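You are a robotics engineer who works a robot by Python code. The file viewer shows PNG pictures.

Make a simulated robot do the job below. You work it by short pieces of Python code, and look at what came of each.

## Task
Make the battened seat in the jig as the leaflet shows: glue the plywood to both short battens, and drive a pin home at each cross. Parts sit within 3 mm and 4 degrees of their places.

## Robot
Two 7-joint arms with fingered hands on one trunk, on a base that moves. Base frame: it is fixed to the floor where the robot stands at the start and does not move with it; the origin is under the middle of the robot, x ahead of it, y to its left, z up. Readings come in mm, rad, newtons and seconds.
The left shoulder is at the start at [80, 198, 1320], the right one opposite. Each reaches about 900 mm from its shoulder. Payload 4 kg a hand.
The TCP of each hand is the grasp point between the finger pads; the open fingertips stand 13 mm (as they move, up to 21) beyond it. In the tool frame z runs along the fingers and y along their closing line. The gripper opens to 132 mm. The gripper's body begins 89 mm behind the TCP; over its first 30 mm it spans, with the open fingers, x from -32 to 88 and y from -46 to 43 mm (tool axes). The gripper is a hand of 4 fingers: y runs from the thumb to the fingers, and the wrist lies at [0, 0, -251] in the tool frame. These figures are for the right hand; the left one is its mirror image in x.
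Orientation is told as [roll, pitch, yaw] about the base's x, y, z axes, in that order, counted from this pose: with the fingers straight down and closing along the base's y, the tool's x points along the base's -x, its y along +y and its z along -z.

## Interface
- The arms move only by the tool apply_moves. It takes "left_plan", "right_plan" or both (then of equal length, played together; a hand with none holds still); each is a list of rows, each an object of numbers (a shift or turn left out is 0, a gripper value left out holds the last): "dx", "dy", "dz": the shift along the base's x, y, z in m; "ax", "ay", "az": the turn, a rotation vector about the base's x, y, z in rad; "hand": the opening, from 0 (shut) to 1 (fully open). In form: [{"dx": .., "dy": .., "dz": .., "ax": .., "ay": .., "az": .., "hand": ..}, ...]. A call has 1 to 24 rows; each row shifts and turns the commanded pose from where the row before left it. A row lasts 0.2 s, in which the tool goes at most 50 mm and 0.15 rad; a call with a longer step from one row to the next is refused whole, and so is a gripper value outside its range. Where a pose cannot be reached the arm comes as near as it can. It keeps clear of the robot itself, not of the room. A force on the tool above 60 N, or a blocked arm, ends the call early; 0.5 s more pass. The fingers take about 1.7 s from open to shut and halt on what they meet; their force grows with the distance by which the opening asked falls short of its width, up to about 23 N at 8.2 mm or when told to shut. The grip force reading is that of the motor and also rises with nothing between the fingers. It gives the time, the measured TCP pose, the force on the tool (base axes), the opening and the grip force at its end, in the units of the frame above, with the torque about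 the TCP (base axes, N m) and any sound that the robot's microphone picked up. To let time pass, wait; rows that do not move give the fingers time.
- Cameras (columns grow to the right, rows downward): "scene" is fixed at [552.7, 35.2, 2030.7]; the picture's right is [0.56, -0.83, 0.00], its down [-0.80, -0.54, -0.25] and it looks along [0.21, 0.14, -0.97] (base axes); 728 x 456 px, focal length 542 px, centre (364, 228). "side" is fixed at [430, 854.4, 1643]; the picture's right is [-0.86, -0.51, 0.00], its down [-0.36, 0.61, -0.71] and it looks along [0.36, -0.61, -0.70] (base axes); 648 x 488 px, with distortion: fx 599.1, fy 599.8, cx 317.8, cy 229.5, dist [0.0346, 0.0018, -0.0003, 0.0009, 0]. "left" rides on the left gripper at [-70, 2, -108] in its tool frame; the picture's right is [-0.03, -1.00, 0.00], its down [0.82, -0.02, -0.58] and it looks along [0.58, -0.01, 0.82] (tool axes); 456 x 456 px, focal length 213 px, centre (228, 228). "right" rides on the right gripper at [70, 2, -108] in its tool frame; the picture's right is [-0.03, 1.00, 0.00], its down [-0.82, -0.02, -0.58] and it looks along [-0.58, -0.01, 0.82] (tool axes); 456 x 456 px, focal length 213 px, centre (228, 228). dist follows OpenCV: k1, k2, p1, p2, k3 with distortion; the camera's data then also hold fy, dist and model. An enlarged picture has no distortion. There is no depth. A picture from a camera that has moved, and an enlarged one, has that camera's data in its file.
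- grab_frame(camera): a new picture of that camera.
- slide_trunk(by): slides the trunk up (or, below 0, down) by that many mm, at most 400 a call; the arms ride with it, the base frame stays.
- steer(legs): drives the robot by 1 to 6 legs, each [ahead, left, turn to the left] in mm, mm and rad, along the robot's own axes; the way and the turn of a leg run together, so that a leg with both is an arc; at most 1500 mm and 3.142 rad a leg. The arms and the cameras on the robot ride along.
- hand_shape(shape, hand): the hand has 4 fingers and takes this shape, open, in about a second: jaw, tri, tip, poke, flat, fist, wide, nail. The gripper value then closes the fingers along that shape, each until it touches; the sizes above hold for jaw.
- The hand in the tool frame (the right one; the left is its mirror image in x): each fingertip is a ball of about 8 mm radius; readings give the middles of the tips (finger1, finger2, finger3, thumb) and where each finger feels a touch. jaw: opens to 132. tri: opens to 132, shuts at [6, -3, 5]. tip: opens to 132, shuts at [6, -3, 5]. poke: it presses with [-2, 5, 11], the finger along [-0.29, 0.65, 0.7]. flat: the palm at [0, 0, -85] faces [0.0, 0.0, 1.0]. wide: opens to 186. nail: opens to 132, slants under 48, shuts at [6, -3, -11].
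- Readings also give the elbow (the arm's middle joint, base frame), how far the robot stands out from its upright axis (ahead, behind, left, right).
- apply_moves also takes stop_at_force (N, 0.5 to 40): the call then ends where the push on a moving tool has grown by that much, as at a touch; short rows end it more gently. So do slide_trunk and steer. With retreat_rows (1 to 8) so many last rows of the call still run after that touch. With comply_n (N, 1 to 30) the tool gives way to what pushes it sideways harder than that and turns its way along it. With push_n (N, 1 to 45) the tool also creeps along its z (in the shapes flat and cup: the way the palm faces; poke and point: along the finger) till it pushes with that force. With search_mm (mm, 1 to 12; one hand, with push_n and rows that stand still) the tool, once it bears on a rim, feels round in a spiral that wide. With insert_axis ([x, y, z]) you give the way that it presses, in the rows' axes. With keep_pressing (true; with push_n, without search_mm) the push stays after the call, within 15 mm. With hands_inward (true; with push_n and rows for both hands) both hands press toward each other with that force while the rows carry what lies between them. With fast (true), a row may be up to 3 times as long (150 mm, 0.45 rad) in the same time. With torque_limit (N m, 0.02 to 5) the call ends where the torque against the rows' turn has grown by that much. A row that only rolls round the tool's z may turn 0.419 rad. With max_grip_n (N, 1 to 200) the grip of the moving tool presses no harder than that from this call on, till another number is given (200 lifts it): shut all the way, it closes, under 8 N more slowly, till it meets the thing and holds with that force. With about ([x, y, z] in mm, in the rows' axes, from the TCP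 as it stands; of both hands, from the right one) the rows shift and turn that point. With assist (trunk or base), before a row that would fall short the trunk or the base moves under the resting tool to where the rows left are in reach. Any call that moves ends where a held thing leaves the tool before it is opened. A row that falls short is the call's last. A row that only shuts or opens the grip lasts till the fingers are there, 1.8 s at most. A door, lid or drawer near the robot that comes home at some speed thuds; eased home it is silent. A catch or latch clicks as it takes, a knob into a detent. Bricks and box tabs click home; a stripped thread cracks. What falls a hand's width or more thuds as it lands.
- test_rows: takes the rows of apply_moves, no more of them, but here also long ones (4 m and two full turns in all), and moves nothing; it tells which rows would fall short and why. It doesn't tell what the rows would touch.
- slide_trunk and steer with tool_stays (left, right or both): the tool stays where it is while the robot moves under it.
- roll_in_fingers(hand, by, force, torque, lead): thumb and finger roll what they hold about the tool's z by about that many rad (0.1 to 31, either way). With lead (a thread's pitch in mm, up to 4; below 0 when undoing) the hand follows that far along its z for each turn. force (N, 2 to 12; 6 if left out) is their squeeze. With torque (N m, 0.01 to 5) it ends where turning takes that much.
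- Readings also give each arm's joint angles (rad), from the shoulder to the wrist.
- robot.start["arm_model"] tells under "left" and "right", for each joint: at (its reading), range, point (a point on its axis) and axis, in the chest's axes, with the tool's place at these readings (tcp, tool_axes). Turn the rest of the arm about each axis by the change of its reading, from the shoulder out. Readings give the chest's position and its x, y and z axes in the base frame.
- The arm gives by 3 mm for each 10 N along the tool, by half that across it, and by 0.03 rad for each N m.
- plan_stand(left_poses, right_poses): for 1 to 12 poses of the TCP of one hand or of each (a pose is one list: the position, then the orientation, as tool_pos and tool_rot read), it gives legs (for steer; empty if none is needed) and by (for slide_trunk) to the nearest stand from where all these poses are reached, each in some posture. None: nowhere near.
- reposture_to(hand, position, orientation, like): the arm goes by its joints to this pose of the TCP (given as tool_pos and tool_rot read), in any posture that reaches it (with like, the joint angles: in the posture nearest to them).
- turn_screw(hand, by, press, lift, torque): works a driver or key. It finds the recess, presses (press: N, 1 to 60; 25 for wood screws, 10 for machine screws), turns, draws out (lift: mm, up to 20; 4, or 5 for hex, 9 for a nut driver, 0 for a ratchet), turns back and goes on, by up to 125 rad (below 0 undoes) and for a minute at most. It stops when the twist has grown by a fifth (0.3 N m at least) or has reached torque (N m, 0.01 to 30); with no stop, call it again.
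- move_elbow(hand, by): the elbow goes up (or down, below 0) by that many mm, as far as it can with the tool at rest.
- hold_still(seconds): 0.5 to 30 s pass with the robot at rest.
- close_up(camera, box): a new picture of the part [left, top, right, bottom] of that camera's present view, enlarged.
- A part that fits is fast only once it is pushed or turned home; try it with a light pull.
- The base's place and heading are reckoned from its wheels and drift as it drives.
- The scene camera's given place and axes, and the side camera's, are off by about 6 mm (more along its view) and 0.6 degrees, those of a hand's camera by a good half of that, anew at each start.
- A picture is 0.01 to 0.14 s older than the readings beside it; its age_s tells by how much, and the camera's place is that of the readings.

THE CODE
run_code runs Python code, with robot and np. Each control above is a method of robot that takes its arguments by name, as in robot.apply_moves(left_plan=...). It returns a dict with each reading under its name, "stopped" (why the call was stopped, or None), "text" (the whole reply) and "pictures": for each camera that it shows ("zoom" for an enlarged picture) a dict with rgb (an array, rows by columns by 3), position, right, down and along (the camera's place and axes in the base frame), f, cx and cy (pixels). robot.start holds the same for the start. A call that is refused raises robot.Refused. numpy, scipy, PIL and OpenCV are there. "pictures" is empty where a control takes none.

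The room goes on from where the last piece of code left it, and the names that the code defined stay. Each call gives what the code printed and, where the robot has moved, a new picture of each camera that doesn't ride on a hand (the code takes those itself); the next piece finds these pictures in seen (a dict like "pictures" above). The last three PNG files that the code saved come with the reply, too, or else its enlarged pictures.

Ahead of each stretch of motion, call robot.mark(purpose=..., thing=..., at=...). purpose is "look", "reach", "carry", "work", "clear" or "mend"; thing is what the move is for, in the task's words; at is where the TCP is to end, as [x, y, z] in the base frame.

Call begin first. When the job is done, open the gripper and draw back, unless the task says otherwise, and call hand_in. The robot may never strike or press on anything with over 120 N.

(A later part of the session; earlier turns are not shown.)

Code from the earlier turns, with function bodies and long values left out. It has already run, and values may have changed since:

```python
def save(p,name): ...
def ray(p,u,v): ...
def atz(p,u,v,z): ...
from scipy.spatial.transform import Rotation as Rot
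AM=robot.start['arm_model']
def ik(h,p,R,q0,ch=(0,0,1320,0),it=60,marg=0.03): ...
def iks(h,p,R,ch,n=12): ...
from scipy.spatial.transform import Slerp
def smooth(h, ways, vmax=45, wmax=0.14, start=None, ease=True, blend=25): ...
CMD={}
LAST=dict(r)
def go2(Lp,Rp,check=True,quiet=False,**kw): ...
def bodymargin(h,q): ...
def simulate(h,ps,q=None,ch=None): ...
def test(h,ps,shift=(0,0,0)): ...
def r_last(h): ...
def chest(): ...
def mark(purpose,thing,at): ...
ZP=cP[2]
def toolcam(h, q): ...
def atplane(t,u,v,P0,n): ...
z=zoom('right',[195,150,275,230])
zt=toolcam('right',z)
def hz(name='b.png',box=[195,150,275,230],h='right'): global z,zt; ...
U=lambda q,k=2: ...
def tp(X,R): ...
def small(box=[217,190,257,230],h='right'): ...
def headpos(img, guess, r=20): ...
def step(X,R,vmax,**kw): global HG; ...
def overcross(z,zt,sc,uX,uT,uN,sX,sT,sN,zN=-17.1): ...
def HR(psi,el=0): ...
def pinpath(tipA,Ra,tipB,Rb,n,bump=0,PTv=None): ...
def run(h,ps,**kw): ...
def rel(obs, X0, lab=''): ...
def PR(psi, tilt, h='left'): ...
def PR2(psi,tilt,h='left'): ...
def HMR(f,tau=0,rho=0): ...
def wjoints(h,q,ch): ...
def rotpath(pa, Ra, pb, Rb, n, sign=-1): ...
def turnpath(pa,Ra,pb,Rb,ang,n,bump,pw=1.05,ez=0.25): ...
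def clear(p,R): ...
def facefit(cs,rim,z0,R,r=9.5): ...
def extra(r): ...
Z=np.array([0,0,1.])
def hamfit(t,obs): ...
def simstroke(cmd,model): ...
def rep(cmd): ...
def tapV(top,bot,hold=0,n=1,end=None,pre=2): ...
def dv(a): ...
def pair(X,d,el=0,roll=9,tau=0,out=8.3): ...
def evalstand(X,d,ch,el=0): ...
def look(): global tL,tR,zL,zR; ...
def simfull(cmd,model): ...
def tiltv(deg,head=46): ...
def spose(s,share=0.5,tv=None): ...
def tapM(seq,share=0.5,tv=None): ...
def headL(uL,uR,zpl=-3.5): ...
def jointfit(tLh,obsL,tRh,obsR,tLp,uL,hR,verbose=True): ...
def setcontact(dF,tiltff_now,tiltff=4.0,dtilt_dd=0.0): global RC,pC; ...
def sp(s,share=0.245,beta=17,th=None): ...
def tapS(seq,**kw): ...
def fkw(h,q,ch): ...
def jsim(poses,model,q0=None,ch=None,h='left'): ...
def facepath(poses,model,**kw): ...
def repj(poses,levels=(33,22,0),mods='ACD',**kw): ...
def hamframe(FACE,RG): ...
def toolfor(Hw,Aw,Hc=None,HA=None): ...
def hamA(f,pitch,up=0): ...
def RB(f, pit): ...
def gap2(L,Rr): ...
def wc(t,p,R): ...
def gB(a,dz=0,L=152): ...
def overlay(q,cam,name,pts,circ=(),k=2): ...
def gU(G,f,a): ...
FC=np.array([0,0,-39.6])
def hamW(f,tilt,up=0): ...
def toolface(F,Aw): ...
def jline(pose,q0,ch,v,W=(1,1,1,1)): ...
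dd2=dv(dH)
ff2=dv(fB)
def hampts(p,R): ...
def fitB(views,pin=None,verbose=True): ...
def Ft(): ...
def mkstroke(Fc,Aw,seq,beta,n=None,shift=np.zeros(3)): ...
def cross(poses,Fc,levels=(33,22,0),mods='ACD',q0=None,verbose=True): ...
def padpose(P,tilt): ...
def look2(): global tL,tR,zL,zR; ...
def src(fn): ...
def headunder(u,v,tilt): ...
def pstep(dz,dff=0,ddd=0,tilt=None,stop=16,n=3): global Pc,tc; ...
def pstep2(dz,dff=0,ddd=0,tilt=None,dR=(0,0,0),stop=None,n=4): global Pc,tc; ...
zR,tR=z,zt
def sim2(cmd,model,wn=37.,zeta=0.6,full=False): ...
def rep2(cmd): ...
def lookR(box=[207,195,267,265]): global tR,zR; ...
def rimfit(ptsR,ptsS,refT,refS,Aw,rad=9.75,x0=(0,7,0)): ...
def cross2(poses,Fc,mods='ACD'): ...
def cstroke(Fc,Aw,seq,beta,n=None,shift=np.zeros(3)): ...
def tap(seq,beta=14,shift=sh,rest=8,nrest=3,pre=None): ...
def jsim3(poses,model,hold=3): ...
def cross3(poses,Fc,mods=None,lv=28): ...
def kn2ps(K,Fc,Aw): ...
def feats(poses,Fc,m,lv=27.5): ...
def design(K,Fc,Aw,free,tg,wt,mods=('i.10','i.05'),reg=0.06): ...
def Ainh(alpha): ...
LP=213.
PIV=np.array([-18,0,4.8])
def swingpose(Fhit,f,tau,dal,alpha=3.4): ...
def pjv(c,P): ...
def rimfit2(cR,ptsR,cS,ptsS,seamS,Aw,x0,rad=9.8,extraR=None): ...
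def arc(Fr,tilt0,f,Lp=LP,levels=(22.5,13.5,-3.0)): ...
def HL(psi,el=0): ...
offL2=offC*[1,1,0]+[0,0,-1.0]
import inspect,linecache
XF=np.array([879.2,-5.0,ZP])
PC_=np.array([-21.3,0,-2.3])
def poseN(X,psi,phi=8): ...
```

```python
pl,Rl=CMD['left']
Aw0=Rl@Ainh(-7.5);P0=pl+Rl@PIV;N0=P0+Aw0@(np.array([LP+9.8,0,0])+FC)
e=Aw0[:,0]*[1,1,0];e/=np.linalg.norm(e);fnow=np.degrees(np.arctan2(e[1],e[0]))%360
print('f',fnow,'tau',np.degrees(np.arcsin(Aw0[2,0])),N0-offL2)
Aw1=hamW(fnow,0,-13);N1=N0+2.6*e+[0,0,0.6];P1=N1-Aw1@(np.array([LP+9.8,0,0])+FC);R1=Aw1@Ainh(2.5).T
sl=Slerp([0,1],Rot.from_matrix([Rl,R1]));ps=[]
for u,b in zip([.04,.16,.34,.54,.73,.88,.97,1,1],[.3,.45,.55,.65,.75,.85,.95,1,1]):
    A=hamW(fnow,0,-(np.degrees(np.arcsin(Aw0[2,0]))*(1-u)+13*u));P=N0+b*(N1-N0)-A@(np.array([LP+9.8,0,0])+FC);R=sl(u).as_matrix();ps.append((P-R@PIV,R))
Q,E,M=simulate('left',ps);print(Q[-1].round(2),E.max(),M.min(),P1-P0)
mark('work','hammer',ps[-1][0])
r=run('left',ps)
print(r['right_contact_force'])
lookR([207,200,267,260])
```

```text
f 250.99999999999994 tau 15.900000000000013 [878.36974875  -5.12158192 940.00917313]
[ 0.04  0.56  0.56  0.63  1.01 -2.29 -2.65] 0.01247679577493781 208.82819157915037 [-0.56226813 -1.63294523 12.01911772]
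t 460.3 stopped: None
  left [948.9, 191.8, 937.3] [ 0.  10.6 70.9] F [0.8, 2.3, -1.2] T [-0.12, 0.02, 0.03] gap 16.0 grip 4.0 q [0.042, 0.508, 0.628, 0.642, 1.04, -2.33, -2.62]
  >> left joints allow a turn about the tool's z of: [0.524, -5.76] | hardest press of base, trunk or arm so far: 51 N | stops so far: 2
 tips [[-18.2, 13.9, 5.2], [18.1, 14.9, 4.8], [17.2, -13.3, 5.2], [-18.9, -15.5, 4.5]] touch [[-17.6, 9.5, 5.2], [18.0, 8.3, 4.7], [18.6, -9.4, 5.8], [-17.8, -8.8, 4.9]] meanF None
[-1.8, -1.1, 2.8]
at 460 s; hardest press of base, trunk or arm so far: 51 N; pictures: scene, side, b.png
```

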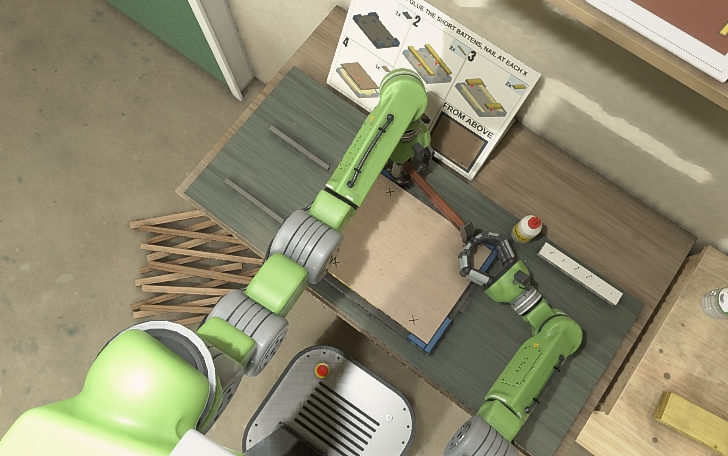

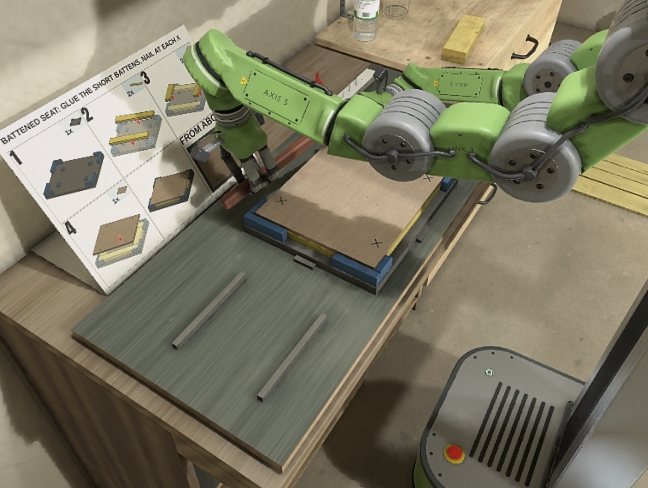

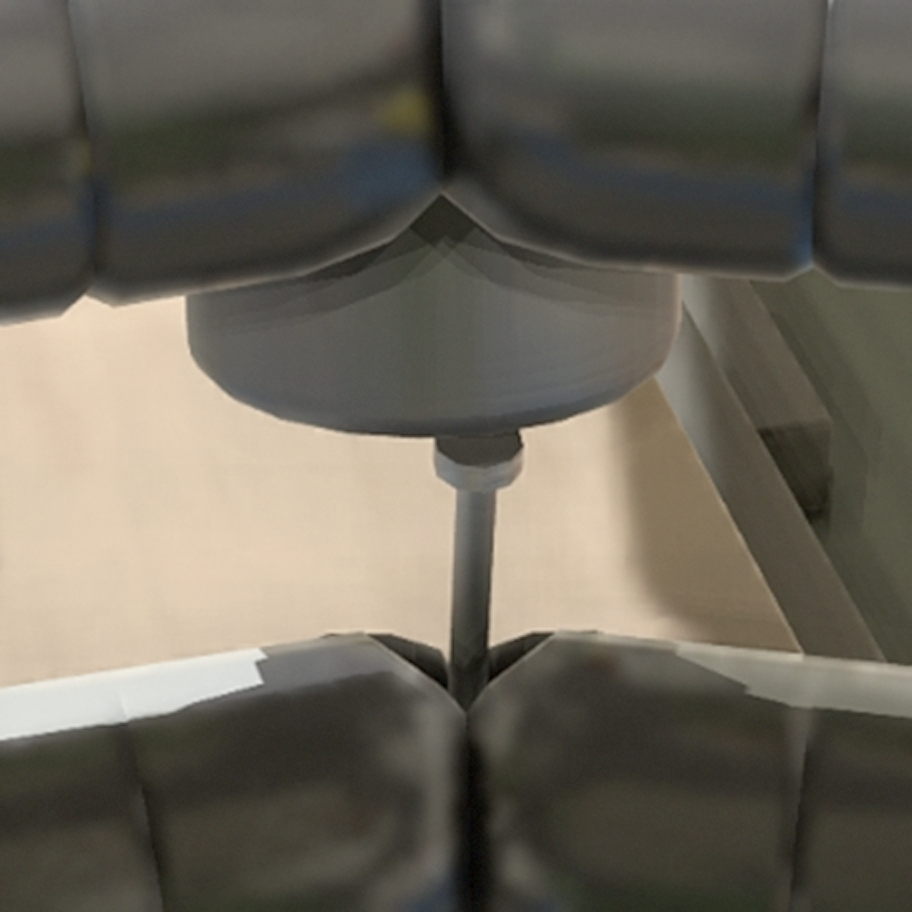

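```python
pl,Rl=CMD['left']
tg=pl+0.6*e+0.5*ff2
r=run('left',[(pl+0.5*(tg-pl),Rl,0.09),(tg,Rl,0.06),(tg,Rl,0.0),(tg,Rl,0.0),(tg,Rl,0.0)])
print(r['right_contact_force'])
HA=Ainh(2.5);Hc=PIV+LP*HA[:,0]
lookR([207,200,267,260])
```

```text
t 461.5 stopped: None
  left [949.1, 191.3, 937.6] [ 0.  10.5 70.9] F [2.0, 4.0, -0.8] T [-0.06, 0.01, -0.01] gap 15.9 grip 23.1 q [0.04, 0.508, 0.628, 0.641, 1.038, -2.332, -2.618]
  >> left joints allow a turn about the tool's z of: [0.524, -5.76] | hardest press of base, trunk or arm so far: 51 N | stops so far: 2
 tips [[-18.2, 13.9, 5.2], [18.1, 14.9, 4.8], [17.9, -13.2, 4.6], [-17.8, -13.0, 3.2]] touch [[-18.1, 10.5, 4.3], [17.8, 10.1, 5.1], [17.9, -8.5, 4.4], [-18.8, -8.0, 4.0]] meanF [0.85, 3.85, -1.07]
[-1.8, -2.8, 3.3]
at 462 s; hardest press of base, trunk or arm so far: 51 N; pictures: scene, side, b.png
```

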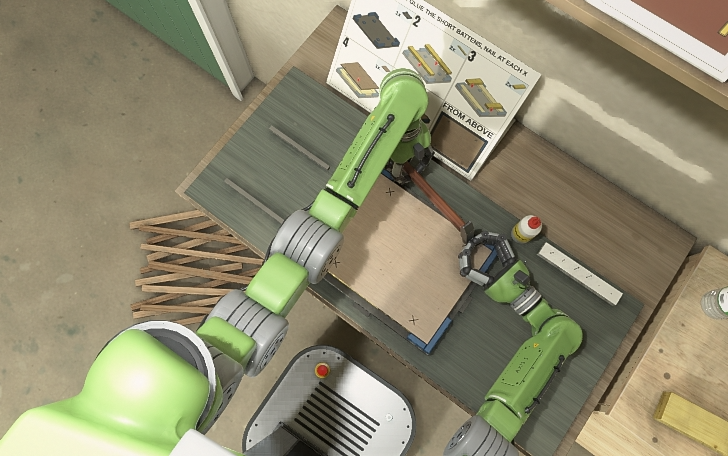

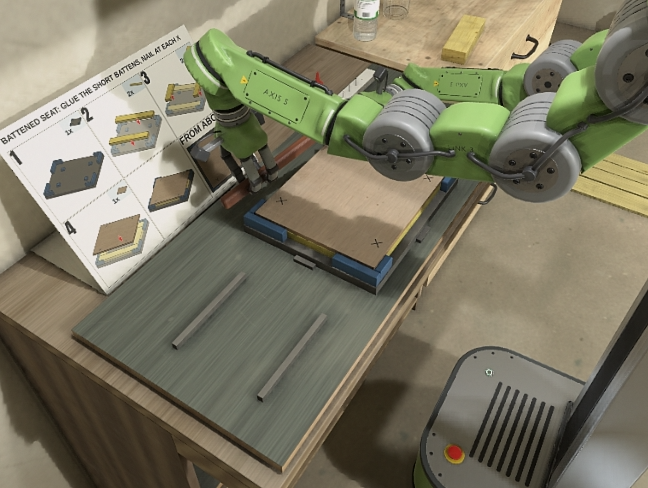

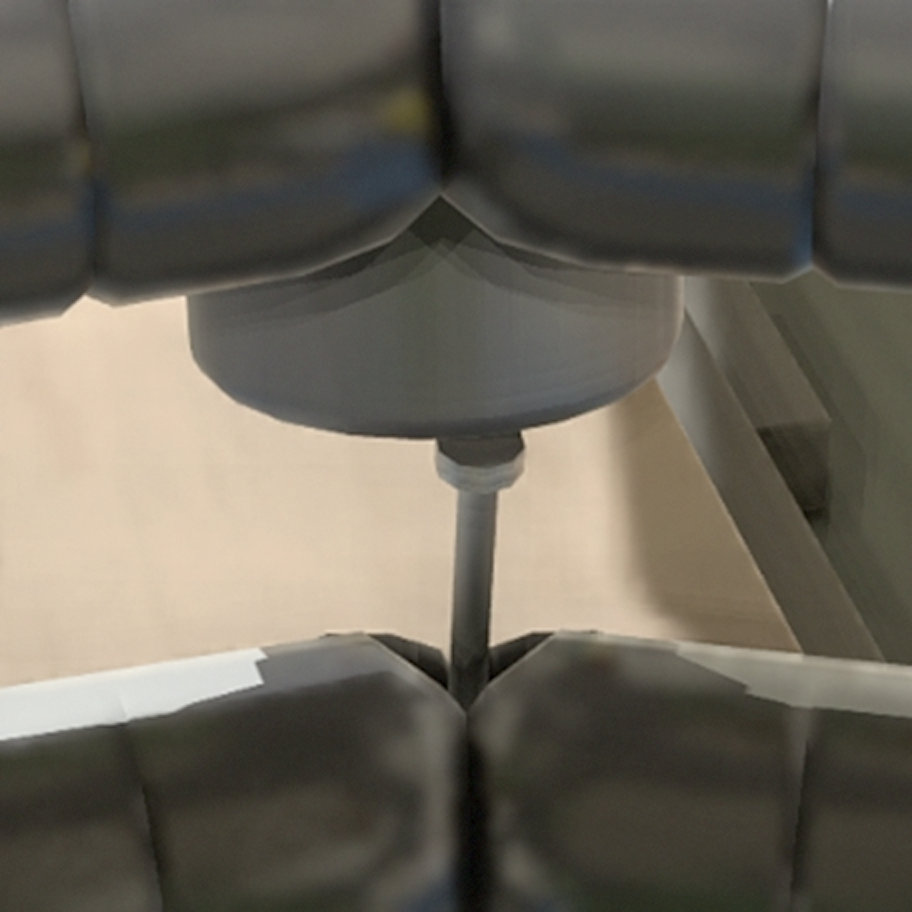

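```python
pl,Rl=CMD['left'];pr_,Rr=CMD['right']
tl=pl-0.8*e-1.6*ff2+[0,0,2.0];tr=pr_+[0,0,1.3]-0.3*ff2
mark('clear','pin',tr)
Lp=[(pl+0.5*(tl-pl),Rl,0.0)]+[(tl,Rl,0.0)]*6
Rp=[(pr_+0.5*(tr-pr_),Rr,0.0),(tr,Rr,0.0),(tr,Rr,0.0),(tr-0.2*dd2,Rr,0.05),(tr-0.4*dd2,Rr,0.05),(tr-0.5*dd2,Rr,0.05),(tr-0.5*dd2,Rr,0.05)]
r=go2(Lp,Rp,check=False);print(r['right_fingertips'])
lookR([207,200,267,270])
```

```text
t 464.2 stopped: None
  left [948.4, 191.3, 940.0] [ 0.  10.5 71. ] F [1.0, 1.5, -0.4] T [-0.01, -0.05, 0.04] gap 15.8 grip 23.1 q [0.042, 0.497, 0.642, 0.644, 1.047, -2.342, -2.609]
  right [884.9, -0.4, 943.2] [137.3  89.5  33.1] F [0.0, -1.8, 0.2] T [0.03, 0.02, -0.01] gap 6.9 grip 0.0 q [0.145, 0.01, 0.665, 0.593, 2.159, -1.772, 0.236]
  >> left joints allow a turn about the tool's z of: [0.524, -5.76] | right joints allow a turn about the tool's z of: [2.967, -3.316] | hardest press of base, trunk or arm so far: 51 N | stops so far: 2
   left read-cmd [-4.6 -1.   1.9] meanF None touch [[-18.5, 10.0, 4.4], [17.5, 9.9, 4.3], [17.9, -7.5, 3.8], [-17.6, -8.2, 4.6]]
   right read-cmd [-2.1 -0.8  1.5] meanF None touch [[18.4, 7.8, -3.9], None, None, None]
[[18.0, 10.8, -10.5], [-18.0, 11.9, -11.5], [-17.7, -11.3, -11.3], [18.3, -11.7, -11.0]]
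at 464 s; hardest press of base, trunk or arm so far: 51 N; pictures: scene, side, b.png
```

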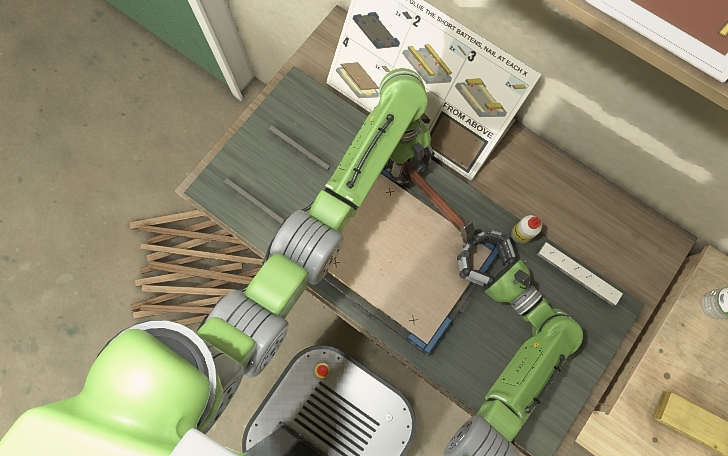

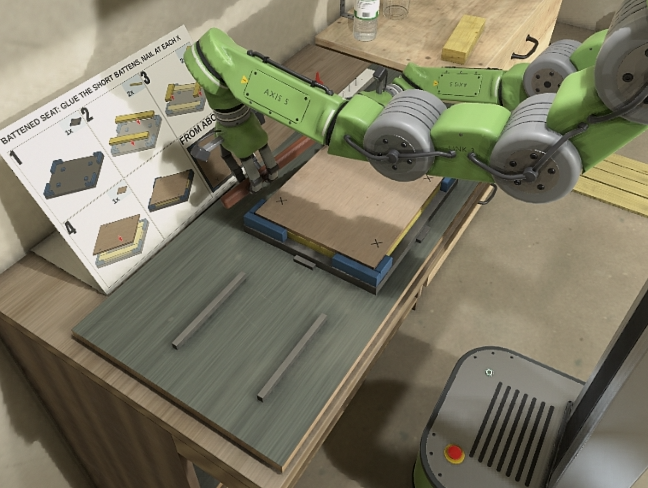

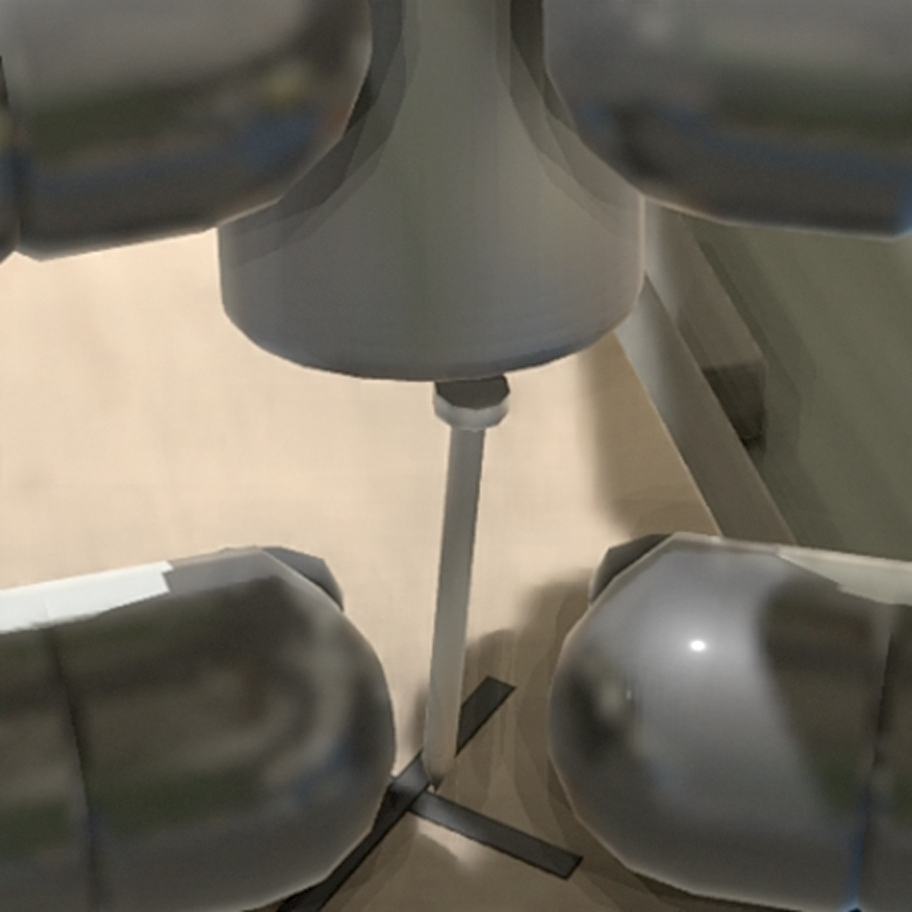

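```python
RR=CMD['right'][1]
def pinview(uX,uT,uH,h='right',L=25.6):
    # cross, tip and head (middle of its thickness) in 2x pixels of tR; world offsets from the cross
    R=CMD[h][1];c=wc(tR,r_last(h)[0],R);X=atz(c,uX[0]/2,uX[1]/2,ZP);T=atz(c,uT[0]/2,uT[1]/2,ZP);H=atz(c,uH[0]/2,uH[1]/2,ZP+L)
    B=np.array([ff2,dd2,Z]);print('cross',X.round(1),'tip-cross ff,dd',(B@(T-X))[:2].round(2),'head-tip',(B@(H-T))[:2].round(2),'lean',np.degrees((B@(H-T))[:2]/L).round(1));return X,T,H
X_,T_,H_=pinview((408,795),(434,790),(471,402))
pl,Rl=CMD['left'];pr_,Rr=CMD['right']
Aw0=hamW(251,0,-12.4);P0=pl+Rl@PIV;CT=np.array([LP+7.8,0,0])+FC;C0=P0+Aw0@CT
Lp=[];Rp=[]
for u,b,d in zip([0,0,0,.08,.25,.5,.75,.92,1,1],[.3,.6,.9,1,1,1,1,1,1,1],[2,7,13,18,21,22,22,22,22,22]):
    A=hamW(251,0,-12.4+u*6.4);Rn=A@Aw0.T@Rl;P=C0-2.0*b*ff2-A@CT;Lp.append((P-Rn@PIV,Rn,0.0))
    Rp.append((pr_-d*dd2+[0,0,min(d/6,2)],Rr,0.05))
Q,E,M=simulate('left',Lp);print(Q[-1].round(2),E.max())
mark('clear','pin',Rp[-1][0])
r=go2(Lp,Rp,check=False)
lookR([207,175,267,245])
```

```text
cross [879.3  -6.1 913.5] tip-cross ff,dd [1.32 0.32] head-tip [ 1.94 -1.85] lean [ 4.3 -4.1]
[-0.    0.48  0.69  0.68  0.97 -2.38 -2.56] 0.015760081331509246
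t 466.3 stopped: None
  left [946.4, 189.3, 963.2] [ 0.3  4.4 70.7] F [-0.8, 1.7, -0.8] T [0.05, 0.01, -0.04] gap 15.8 grip 23.1 q [-0.007, 0.442, 0.74, 0.681, 1.0, -2.421, -2.531]
  right [878.7, -21.3, 944.3] [133.7  89.5  29.6] F [-0.6, 0.2, -1.2] T [0.01, -0.01, -0.02] gap 7.5 grip 0.0 q [0.195, 0.002, 0.675, 0.599, 2.173, -1.838, 0.274]
  >> left joints allow a turn about the tool's z of: [0.524, -5.76] | right joints allow a turn about the tool's z of: [2.793, -3.316] | hardest press of base, trunk or arm so far: 51 N | stops so far: 2
   left read-cmd [-4.3 -2.4  2. ] meanF None touch [[-18.0, 10.2, 4.0], [17.8, 9.5, 4.2], [18.0, -8.2, 3.2], [-17.9, -7.5, 4.2]]
   right read-cmd [-3.  -0.4  0.6] meanF None touch None
at 466 s; hardest press of base, trunk or arm so far: 51 N; pictures: scene, side, b.png
```

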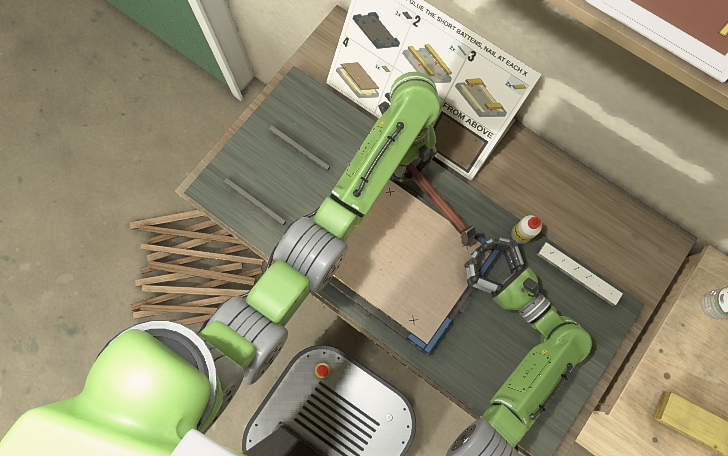

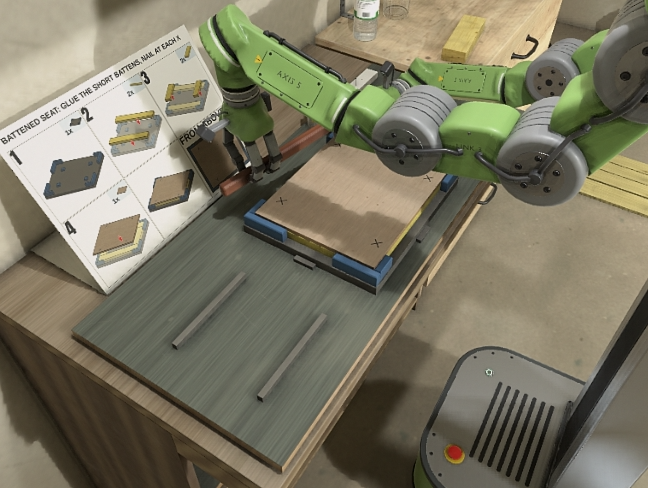

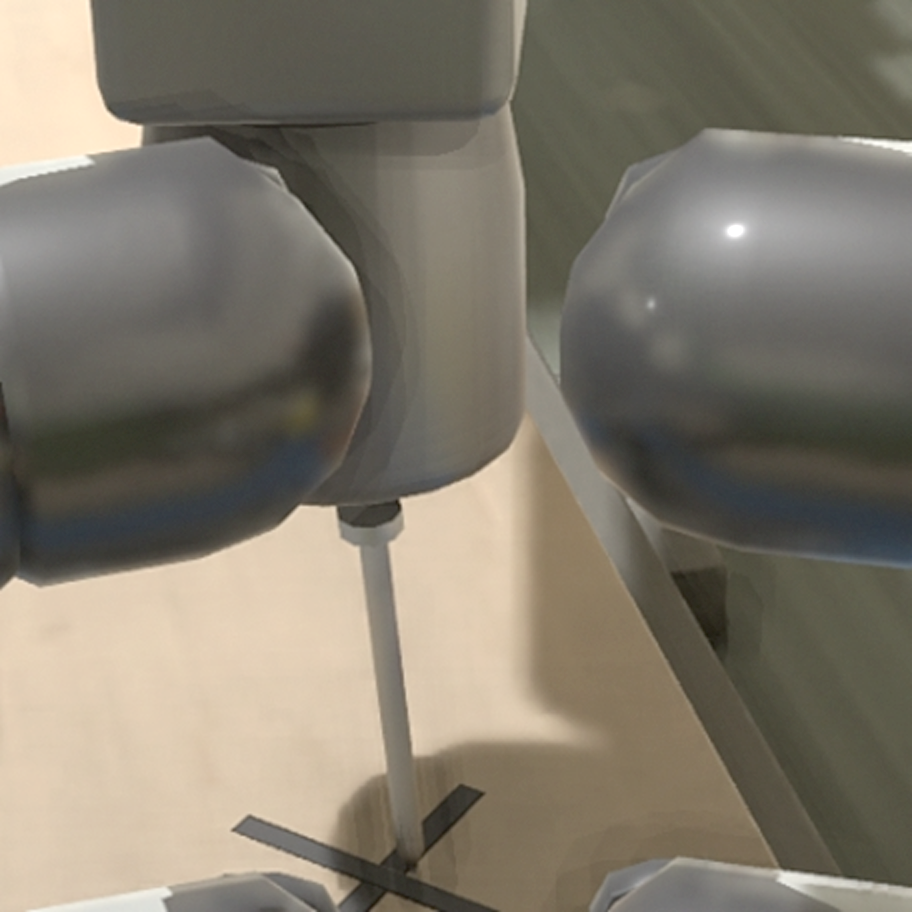

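```python
X_,T_,H_=pinview((385,878),(410,868),(370,522))
NV=np.array([-23.9,0,-11.0])      # notch point in the right tool frame
def notchpose(X,psi,phi=10,back=0,up=0):
    R=HR(psi,90+phi);low=min((R@np.array(v))[2] for v in ([22.5,0,-1.6],))
    low=min(low,(R@np.array([18,0,-11.]))[2]-7.5)
    n=R@NV;p=np.array([X[0]-n[0],X[1]-n[1],ZP-low+up])+back*dv(psi);return (p,R)
pN,RN=notchpose(T_,254,10,back=12,up=12)
print(pN,RN.round(2),'notch h',(notchpose(T_,254)[0]+RN@NV)[2]-ZP)
ch=chest();q0=np.array(LAST['right_joint angles'])
for seed in ([-0.27,0.23,0.53,1.19,1.03,-2.39,-1.67],[-0.2,0.0,0.9,0.85,0.9,-2.2,-1.8]):
    q1,e1,e2=ik('right',pN,RN,seed,ch);print(q1.round(2),e1,e2)
q1,_,_=ik('right',pN,RN,[-0.27,0.15,0.7,1.0,1.0,-2.3,-1.7],ch)
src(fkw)
for u in np.linspace(0,1,9):
    o=fkw('right',q0+(q1-q0)*u);print(round(u,2),o[0].round(),'x',o[1][:,0].round(2),'z',o[1][:,2].round(2))
```

```text
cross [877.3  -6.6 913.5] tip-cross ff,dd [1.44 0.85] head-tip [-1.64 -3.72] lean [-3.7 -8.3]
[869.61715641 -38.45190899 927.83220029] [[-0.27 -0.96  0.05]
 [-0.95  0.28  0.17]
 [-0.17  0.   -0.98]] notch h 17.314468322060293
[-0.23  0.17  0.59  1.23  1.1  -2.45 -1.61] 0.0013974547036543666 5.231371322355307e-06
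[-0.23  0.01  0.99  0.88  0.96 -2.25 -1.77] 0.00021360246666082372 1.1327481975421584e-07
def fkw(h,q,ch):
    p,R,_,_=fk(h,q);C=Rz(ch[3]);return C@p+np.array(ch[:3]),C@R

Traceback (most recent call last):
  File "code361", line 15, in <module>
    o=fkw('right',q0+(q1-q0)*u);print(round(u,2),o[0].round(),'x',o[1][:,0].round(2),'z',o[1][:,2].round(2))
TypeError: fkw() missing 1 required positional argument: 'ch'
at 466 s; hardest press of base, trunk or arm so far: 51 N; pictures: none, as the robot has not moved
```

```python
q1,_,_=ik('right',pN,RN,[-0.23,0.05,0.9,0.95,1.0,-2.28,-1.75],ch)
JP=[fkw('right',q0+(q1-q0)*u,ch) for u in np.linspace(0,1,9)]
for o in JP: print(o[0].round(),'x',o[1][:,0].round(2),'z',o[1][:,2].round(2))
pr_,Rr=CMD['right']
pos=[None,(872,-38,956),(868,-48,962),(866,-52,963),(865,-54,961),(866,-53,956),(867,-49,948),(868,-44,938),pN]
ways=[(np.array(p,float),o[1],0.0) for p,o in list(zip(pos,JP))[1:-1]]+[(pN,RN,0.0)]
ps=smooth('right',ways,vmax=25,wmax=.14);Q,E,M=simulate('right',ps);print(len(ps),Q[-1].round(2),E.max(),M.min())
pl,Rl=CMD['left'];Aw=hamW(251,0,-6);Fw=T_+[0,0,26]+7*dd2
HS=np.array([Fw+Aw@[0,0,h] for h in range(0,91,5)]);BOT=np.array([[981,-92,h] for h in range(880,1001,10)])
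HPT=np.array([[x,y,z] for x in(-18,18) for y,z in((0,-11),(25,-15),(-25,-15),(42,-45),(-42,-45),(35,-80),(-35,-80))]+[[x,y,z] for x in (-26,26) for y in(-36,0,36) for z in(-95,-130)]+[[78,y,z] for y in(-15,15) for z in (-100,-125)]+[[x,y,-251] for x in(-35,35) for y in(-35,35)],float)
for (p,R,_),q in zip(ps,Q):
    W=p+HPT@R.T;dh=np.linalg.norm(W[:,None]-HS[None],axis=2).min();db=np.linalg.norm(W[:,None]-BOT[None],axis=2).min()
    print(p.round(),'ham',round(dh),'bottle',round(db),'low',W[:,2].min().round(),q.round(2))
print(test('right',ps[::-1][::2][::-1])['text'])
```

```text
[876. -25. 947.] x [-0.01 -0.    1.  ] z [0.24 0.97 0.01]
[860.  -2. 935.] x [-0.34  0.18  0.92] z [ 0.11  0.98 -0.15]
[847.  12. 921.] x [-0.65  0.24  0.72] z [ 0.    0.95 -0.32]
[838.  16. 909.] x [-0.88  0.17  0.44] z [-0.07  0.87 -0.48]
[835.  13. 899.] x [-0.99 -0.02  0.15] z [-0.11  0.77 -0.63]
[837.   5. 895.] x [-0.96 -0.28 -0.08] z [-0.12  0.63 -0.76]
[845.  -8. 898.] x [-0.8  -0.55 -0.23] z [-0.09  0.48 -0.87]
[856. -23. 909.] x [-0.56 -0.79 -0.25] z [-0.03  0.33 -0.94]
[870. -38. 928.] x [-0.27 -0.95 -0.17] z [ 0.05  0.17 -0.98]
24 [-0.23  0.25  0.43  1.35  1.16 -2.52 -1.56] 0.011540990079564205 118.22524511484023
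[878. -26. 946.] ham 40 bottle 72 low 914.0 [ 0.2   0.03  0.66  0.59  2.15 -1.86  0.25]
[876. -31. 950.] ham 45 bottle 70 low 924.0 [ 0.21  0.05  0.67  0.61  2.12 -1.92  0.2 ]
[873. -35. 954.] ham 49 bottle 69 low 930.0 [ 0.21  0.06  0.68  0.63  2.09 -1.98  0.15]
[871. -39. 957.] ham 54 bottle 68 low 932.0 [ 0.22  0.07  0.69  0.66  2.06 -2.04  0.1 ]
[870. -43. 959.] ham 57 bottle 68 low 933.0 [ 0.22  0.09  0.7   0.67  2.04 -2.09  0.04]
[869. -46. 961.] ham 58 bottle 69 low 935.0 [ 0.21  0.11  0.7   0.69  2.01 -2.15 -0.02]
[868. -49. 962.] ham 59 bottle 70 low 938.0 [ 0.21  0.12  0.71  0.72  1.99 -2.19 -0.08]
[867. -50. 962.] ham 59 bottle 72 low 940.0 [ 0.19  0.14  0.71  0.73  1.96 -2.24 -0.15]
[866. -51. 963.] ham 60 bottle 76 low 942.0 [ 0.18  0.15  0.71  0.76  1.93 -2.28 -0.22]
[866. -52. 963.] ham 60 bottle 79 low 944.0 [ 0.17  0.16  0.71  0.79  1.9  -2.32 -0.29]
[866. -53. 962.] ham 59 bottle 82 low 946.0 [ 0.15  0.17  0.71  0.81  1.87 -2.36 -0.36]
[865. -54. 961.] ham 56 bottle 86 low 948.0 [ 0.13  0.18  0.71  0.85  1.84 -2.4  -0.44]
[865. -54. 960.] ham 52 bottle 87 low 949.0 [ 0.11  0.18  0.7   0.88  1.81 -2.43 -0.52]
[866. -53. 958.] ham 49 bottle 85 low 951.0 [ 0.08  0.19  0.69  0.91  1.77 -2.46 -0.6 ]
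[866. -53. 957.] ham 46 bottle 82 low 950.0 [ 0.06  0.2   0.68  0.95  1.73 -2.48 -0.68]
[866. -52. 954.] ham 42 bottle 76 low 949.0 [ 0.03  0.2   0.67  0.99  1.68 -2.5  -0.77]
[867. -51. 951.] ham 39 bottle 71 low 947.0 [ 0.    0.21  0.65  1.03  1.63 -2.52 -0.86]
[867. -49. 948.] ham 36 bottle 68 low 946.0 [-0.03  0.21  0.63  1.08  1.57 -2.54 -0.95]
[867. -47. 945.] ham 35 bottle 67 low 945.0 [-0.07  0.22  0.6   1.13  1.51 -2.55 -1.05]
[868. -46. 941.] ham 34 bottle 69 low 943.0 [-0.1   0.22  0.57  1.18  1.45 -2.55 -1.15]
[868. -44. 938.] ham 34 bottle 72 low 942.0 [-0.14  0.23  0.53  1.23  1.37 -2.55 -1.26]
[869. -42. 934.] ham 31 bottle 76 low 940.0 [-0.18  0.24  0.49  1.28  1.29 -2.54 -1.37]
[869. -40. 930.] ham 27 bottle 80 low 937.0 [-0.22  0.25  0.45  1.33  1.21 -2.53 -1.49]
[870. -38. 928.] ham 25 bottle 80 low 936.0 [-0.23  0.25  0.43  1.35  1.16 -2.52 -1.56]
every row is in reach
right fingertips at the last pose, as now bent (base frame): [[853.0, -52.0, 936.0], [863.0, -18.0, 942.0], [885.0, -24.0, 942.0], [877.0, -58.0, 936.0]]
at 466 s; hardest press of base, trunk or arm so far: 51 N; pictures: scene, side
```

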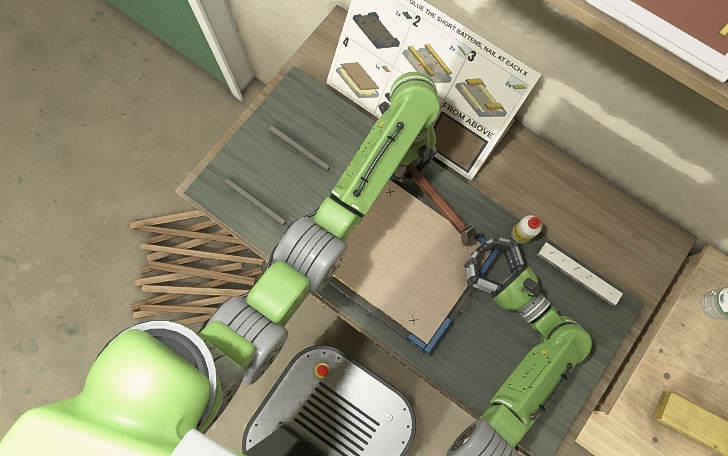

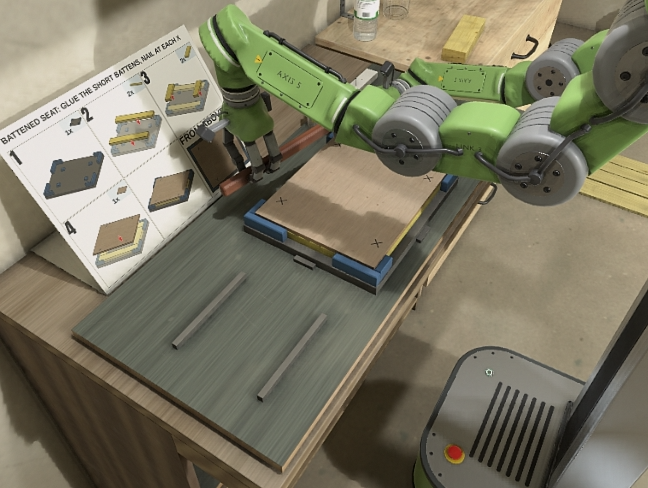

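```python
pl,Rl=CMD['left'];tl=pl+2.0*dd2+0.9*ff2
Lp=[(pl+(tl-pl)*min(1,(i+1)/3),Rl,0.0) for i in range(len(ps))]
mark('reach','pin',pN)
r=go2(Lp,ps,check=False);print(r['right_fingertips'],chest())
lookR([197,165,277,245])
```

```text
t 471.7 stopped: None
  left [946.8, 192.0, 963.2] [ 0.3  4.5 70.8] F [0.5, 0.9, -1.6] T [0.04, -0.04, -0.01] gap 15.8 grip 23.1 q [-0.003, 0.443, 0.738, 0.681, 0.998, -2.419, -2.534]
  right [870.8, -37.0, 927.6] [ 0.  -9.6 74.4] F [0.4, -0.4, -0.5] T [-0.04, 0.02, -0.02] gap 0.0 grip 10.9 q [-0.236, 0.22, 0.468, 1.347, 1.168, -2.532, -1.553]
  >> left joints allow a turn about the tool's z of: [0.524, -5.76] | right joints allow a turn about the tool's z of: [4.887, -1.396] | hardest press of base, trunk or arm so far: 51 N | stops so far: 2
   left read-cmd [-5.2 -1.4  2. ] meanF None touch [[-18.0, 10.5, 3.3], [18.0, 10.0, 3.7], [17.4, -8.2, 3.7], [-18.7, -8.1, 3.5]]
   right read-cmd [-1.4 -1.8 -0.2] meanF None touch None
[[17.7, 5.5, -12.2], [-17.6, 5.7, -10.8], [-17.5, -5.7, -11.2], [17.9, -6.5, -11.7]] (np.float64(328.7200505359751), np.float64(5.621352543462269), np.float64(1343.8000000000002), np.float64(0.5484916414220121))
at 472 s; hardest press of base, trunk or arm so far: 51 N; pictures: scene, side, b.png
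```

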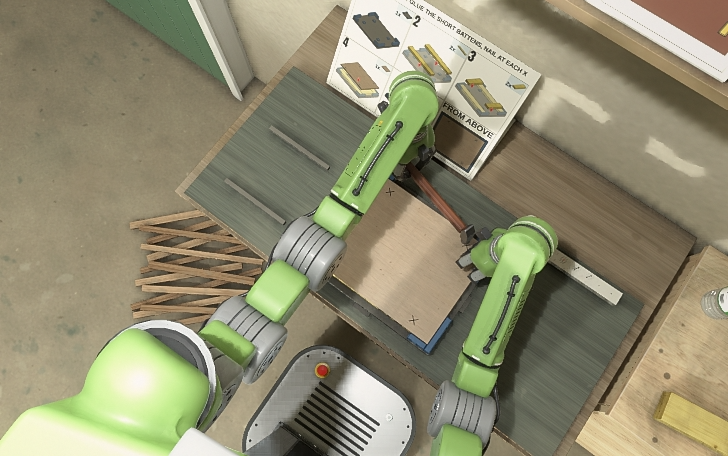

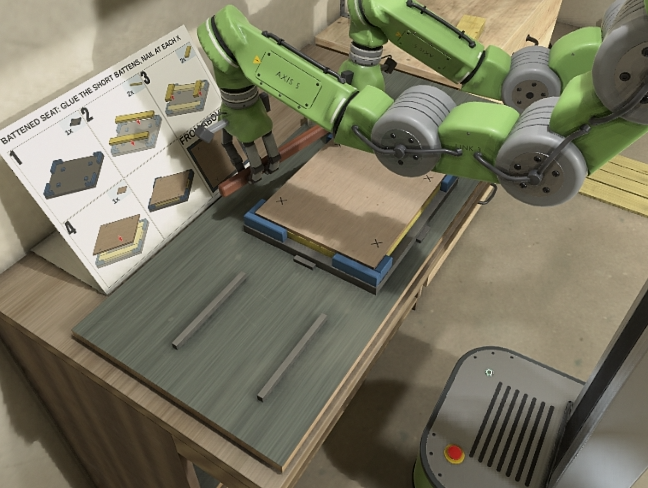

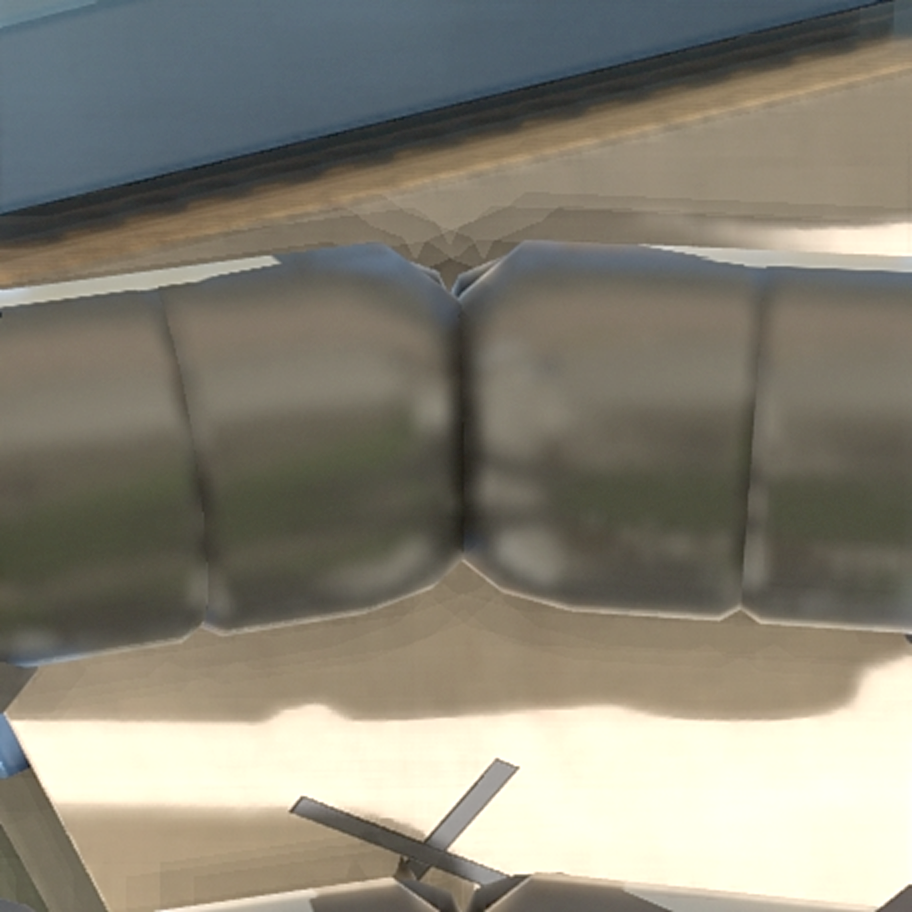

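```python
lookR([197,220,287,310]);zR0,tR0=zR,tR
hz('a.png',[120,130,360,400],'right')
```

```text
at 472 s; hardest press of base, trunk or arm so far: 51 N; pictures: b.png, a.png
```

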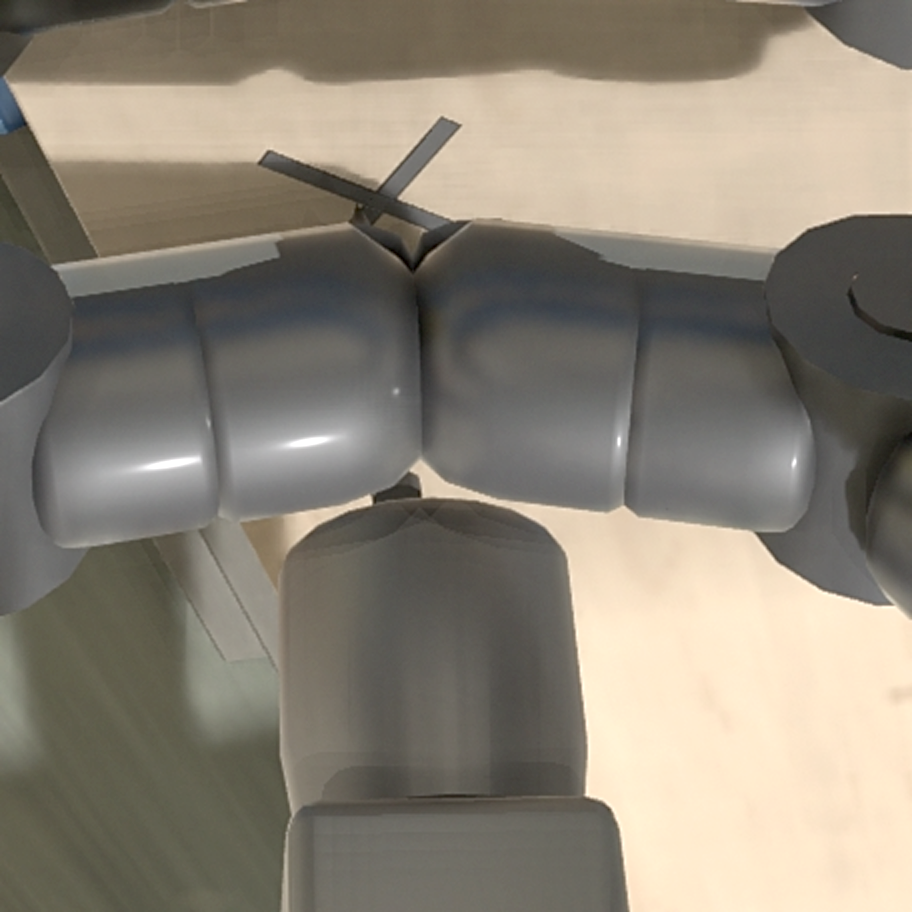

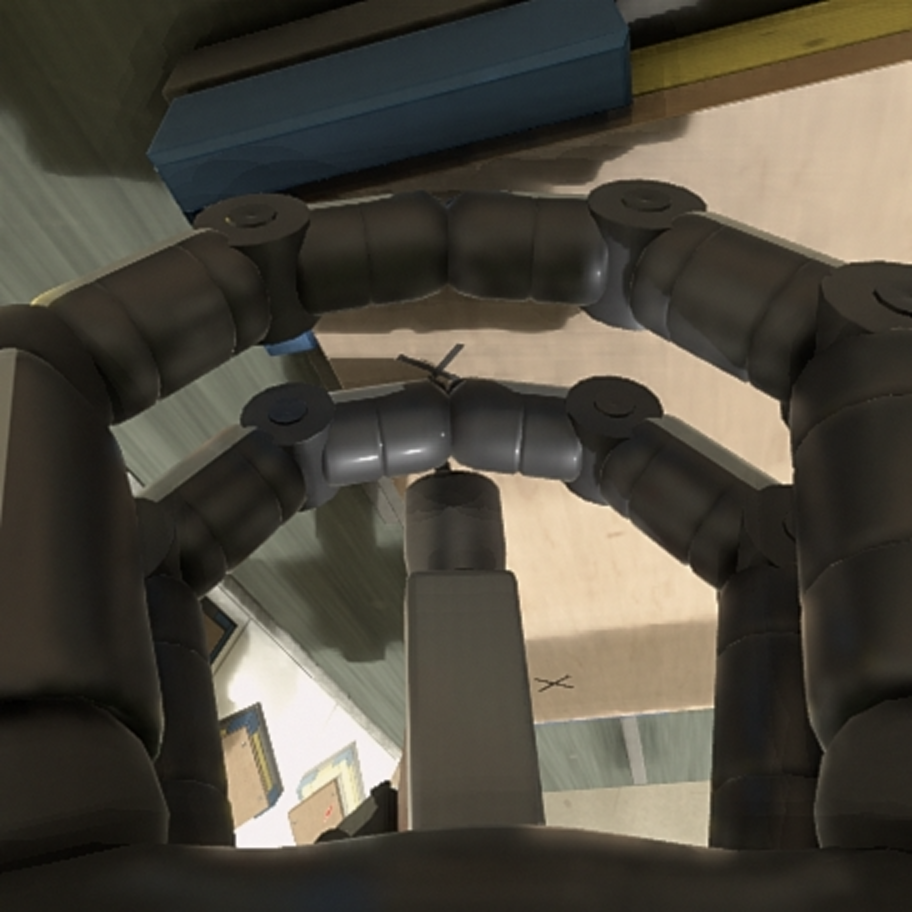

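```python
def pinview2(uX,uT,uH,L=25.9,tt=None,zoff=0):
    R=CMD['right'][1];p=r_last('right')[0]+[0,0,zoff];c=wc(tt or tR,p,R)
    X=atz(c,uX[0]/2,uX[1]/2,ZP);T=atz(c,uT[0]/2,uT[1]/2,ZP) if uT is not None else X+TOFF;H=atz(c,uH[0]/2,uH[1]/2,ZP+L)
    B=np.array([ff2,dd2,Z]);n=p+R@NV
    print('cross',X.round(1),'tip-cross',(B@(T-X))[:2].round(2),'head-tip',(B@(H-T))[:2].round(2),'lean',np.degrees((B@(H-T))[:2]/L).round(1),'notch-tip',(B@(n-T)).round(2));return X,T,H
X_,T_,H_=pinview2((376,199),(360,215),(397,497),tt=tR0)
TOFF=1.4*ff2+0.7*dd2
X_,T_,H_=pinview2((376,199),None,(397,497),tt=tR0)
print('front seam ends',atplane(tR0,412/2,265/2,[-18,0,0],np.array([1.,0,0])).round(1),atplane(tR0,421/2,458/2,[-18,0,0],np.array([1.,0,0])).round(1))
for uv in((412,265),(421,458)):
    o,d=ray(tR0,uv[0]/2,uv[1]/2);d=d/np.linalg.norm(d);c0=np.array([-17.6,0,-11]);q=o+d*((c0-o)@d);print((q-c0).round(2),np.linalg.norm((q-c0)[[0,2]]))
```

```text
cross [878.4  -9.1 913.5] tip-cross [1.27 1.7 ] head-tip [-2.   -1.55] lean [-4.4 -3.4] notch-tip [ -2.86 -12.73  29.08]
cross [878.4  -9.1 913.5] tip-cross [1.4 0.7] head-tip [-2.13 -0.55] lean [-4.7 -1.2] notch-tip [ -2.99 -11.74  29.08]
front seam ends [-18.    0.8  -2. ] [-18.    0.7 -18.7]
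[4.21 0.59 3.53] 5.498310006567657
[-4.04  0.79 -4.1 ] 5.754295802408422
at 472 s; hardest press of base, trunk or arm so far: 51 N; pictures: none, as the robot has not moved
```

```python
pl,Rl=CMD['left'];pr_,Rr=CMD['right']
tl=pl+1.0*ff2;tr=pr_+3.6*ff2+6.5*dd2+[0,0,-8.0]
Lp=[(pl+(tl-pl)*u,Rl,0.0) for u in(.4,.8,1,1)];Rp=[(pr_+(tr-pr_)*u,Rr,0.0) for u in(.25,.65,.92,1)]
r=go2(Lp,Rp,check=False,quiet=True)
r=run('right',[(tr+[0,0,-1.0*k],Rr,0.0) for k in range(1,9)],stop_at_force=2.0)
print('notch z',(r_last('right')[0]+Rr@NV)[2]-ZP,CMD['right'][0],tr)
lookR([202,215,272,285])
```

```text
t 475.4 stopped: None
  right [875.6, -31.4, 913.8] [ 0.2 -9.6 74.4] F [-1.0, -0.1, 1.5] T [-0.06, 0.03, -0.02] gap 0.0 grip 4.9 q [-0.243, 0.253, 0.407, 1.333, 1.096, -2.443, -1.62]
  >> right joints allow a turn about the tool's z of: [4.887, -1.396] | hardest press of base, trunk or arm so far: 51 N | stops so far: 2
 tips [[17.7, 5.5, -12.2], [-17.6, 5.7, -10.8], [-17.5, -5.7, -11.2], [17.6, -4.8, -12.1]] touch None meanF None
notch z 15.28226803609357 [874.68271335 -33.01590559 911.83220029] [874.68271335 -33.01590559 919.83220029]
at 475 s; hardest press of base, trunk or arm so far: 51 N; pictures: scene, side, b.png
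```

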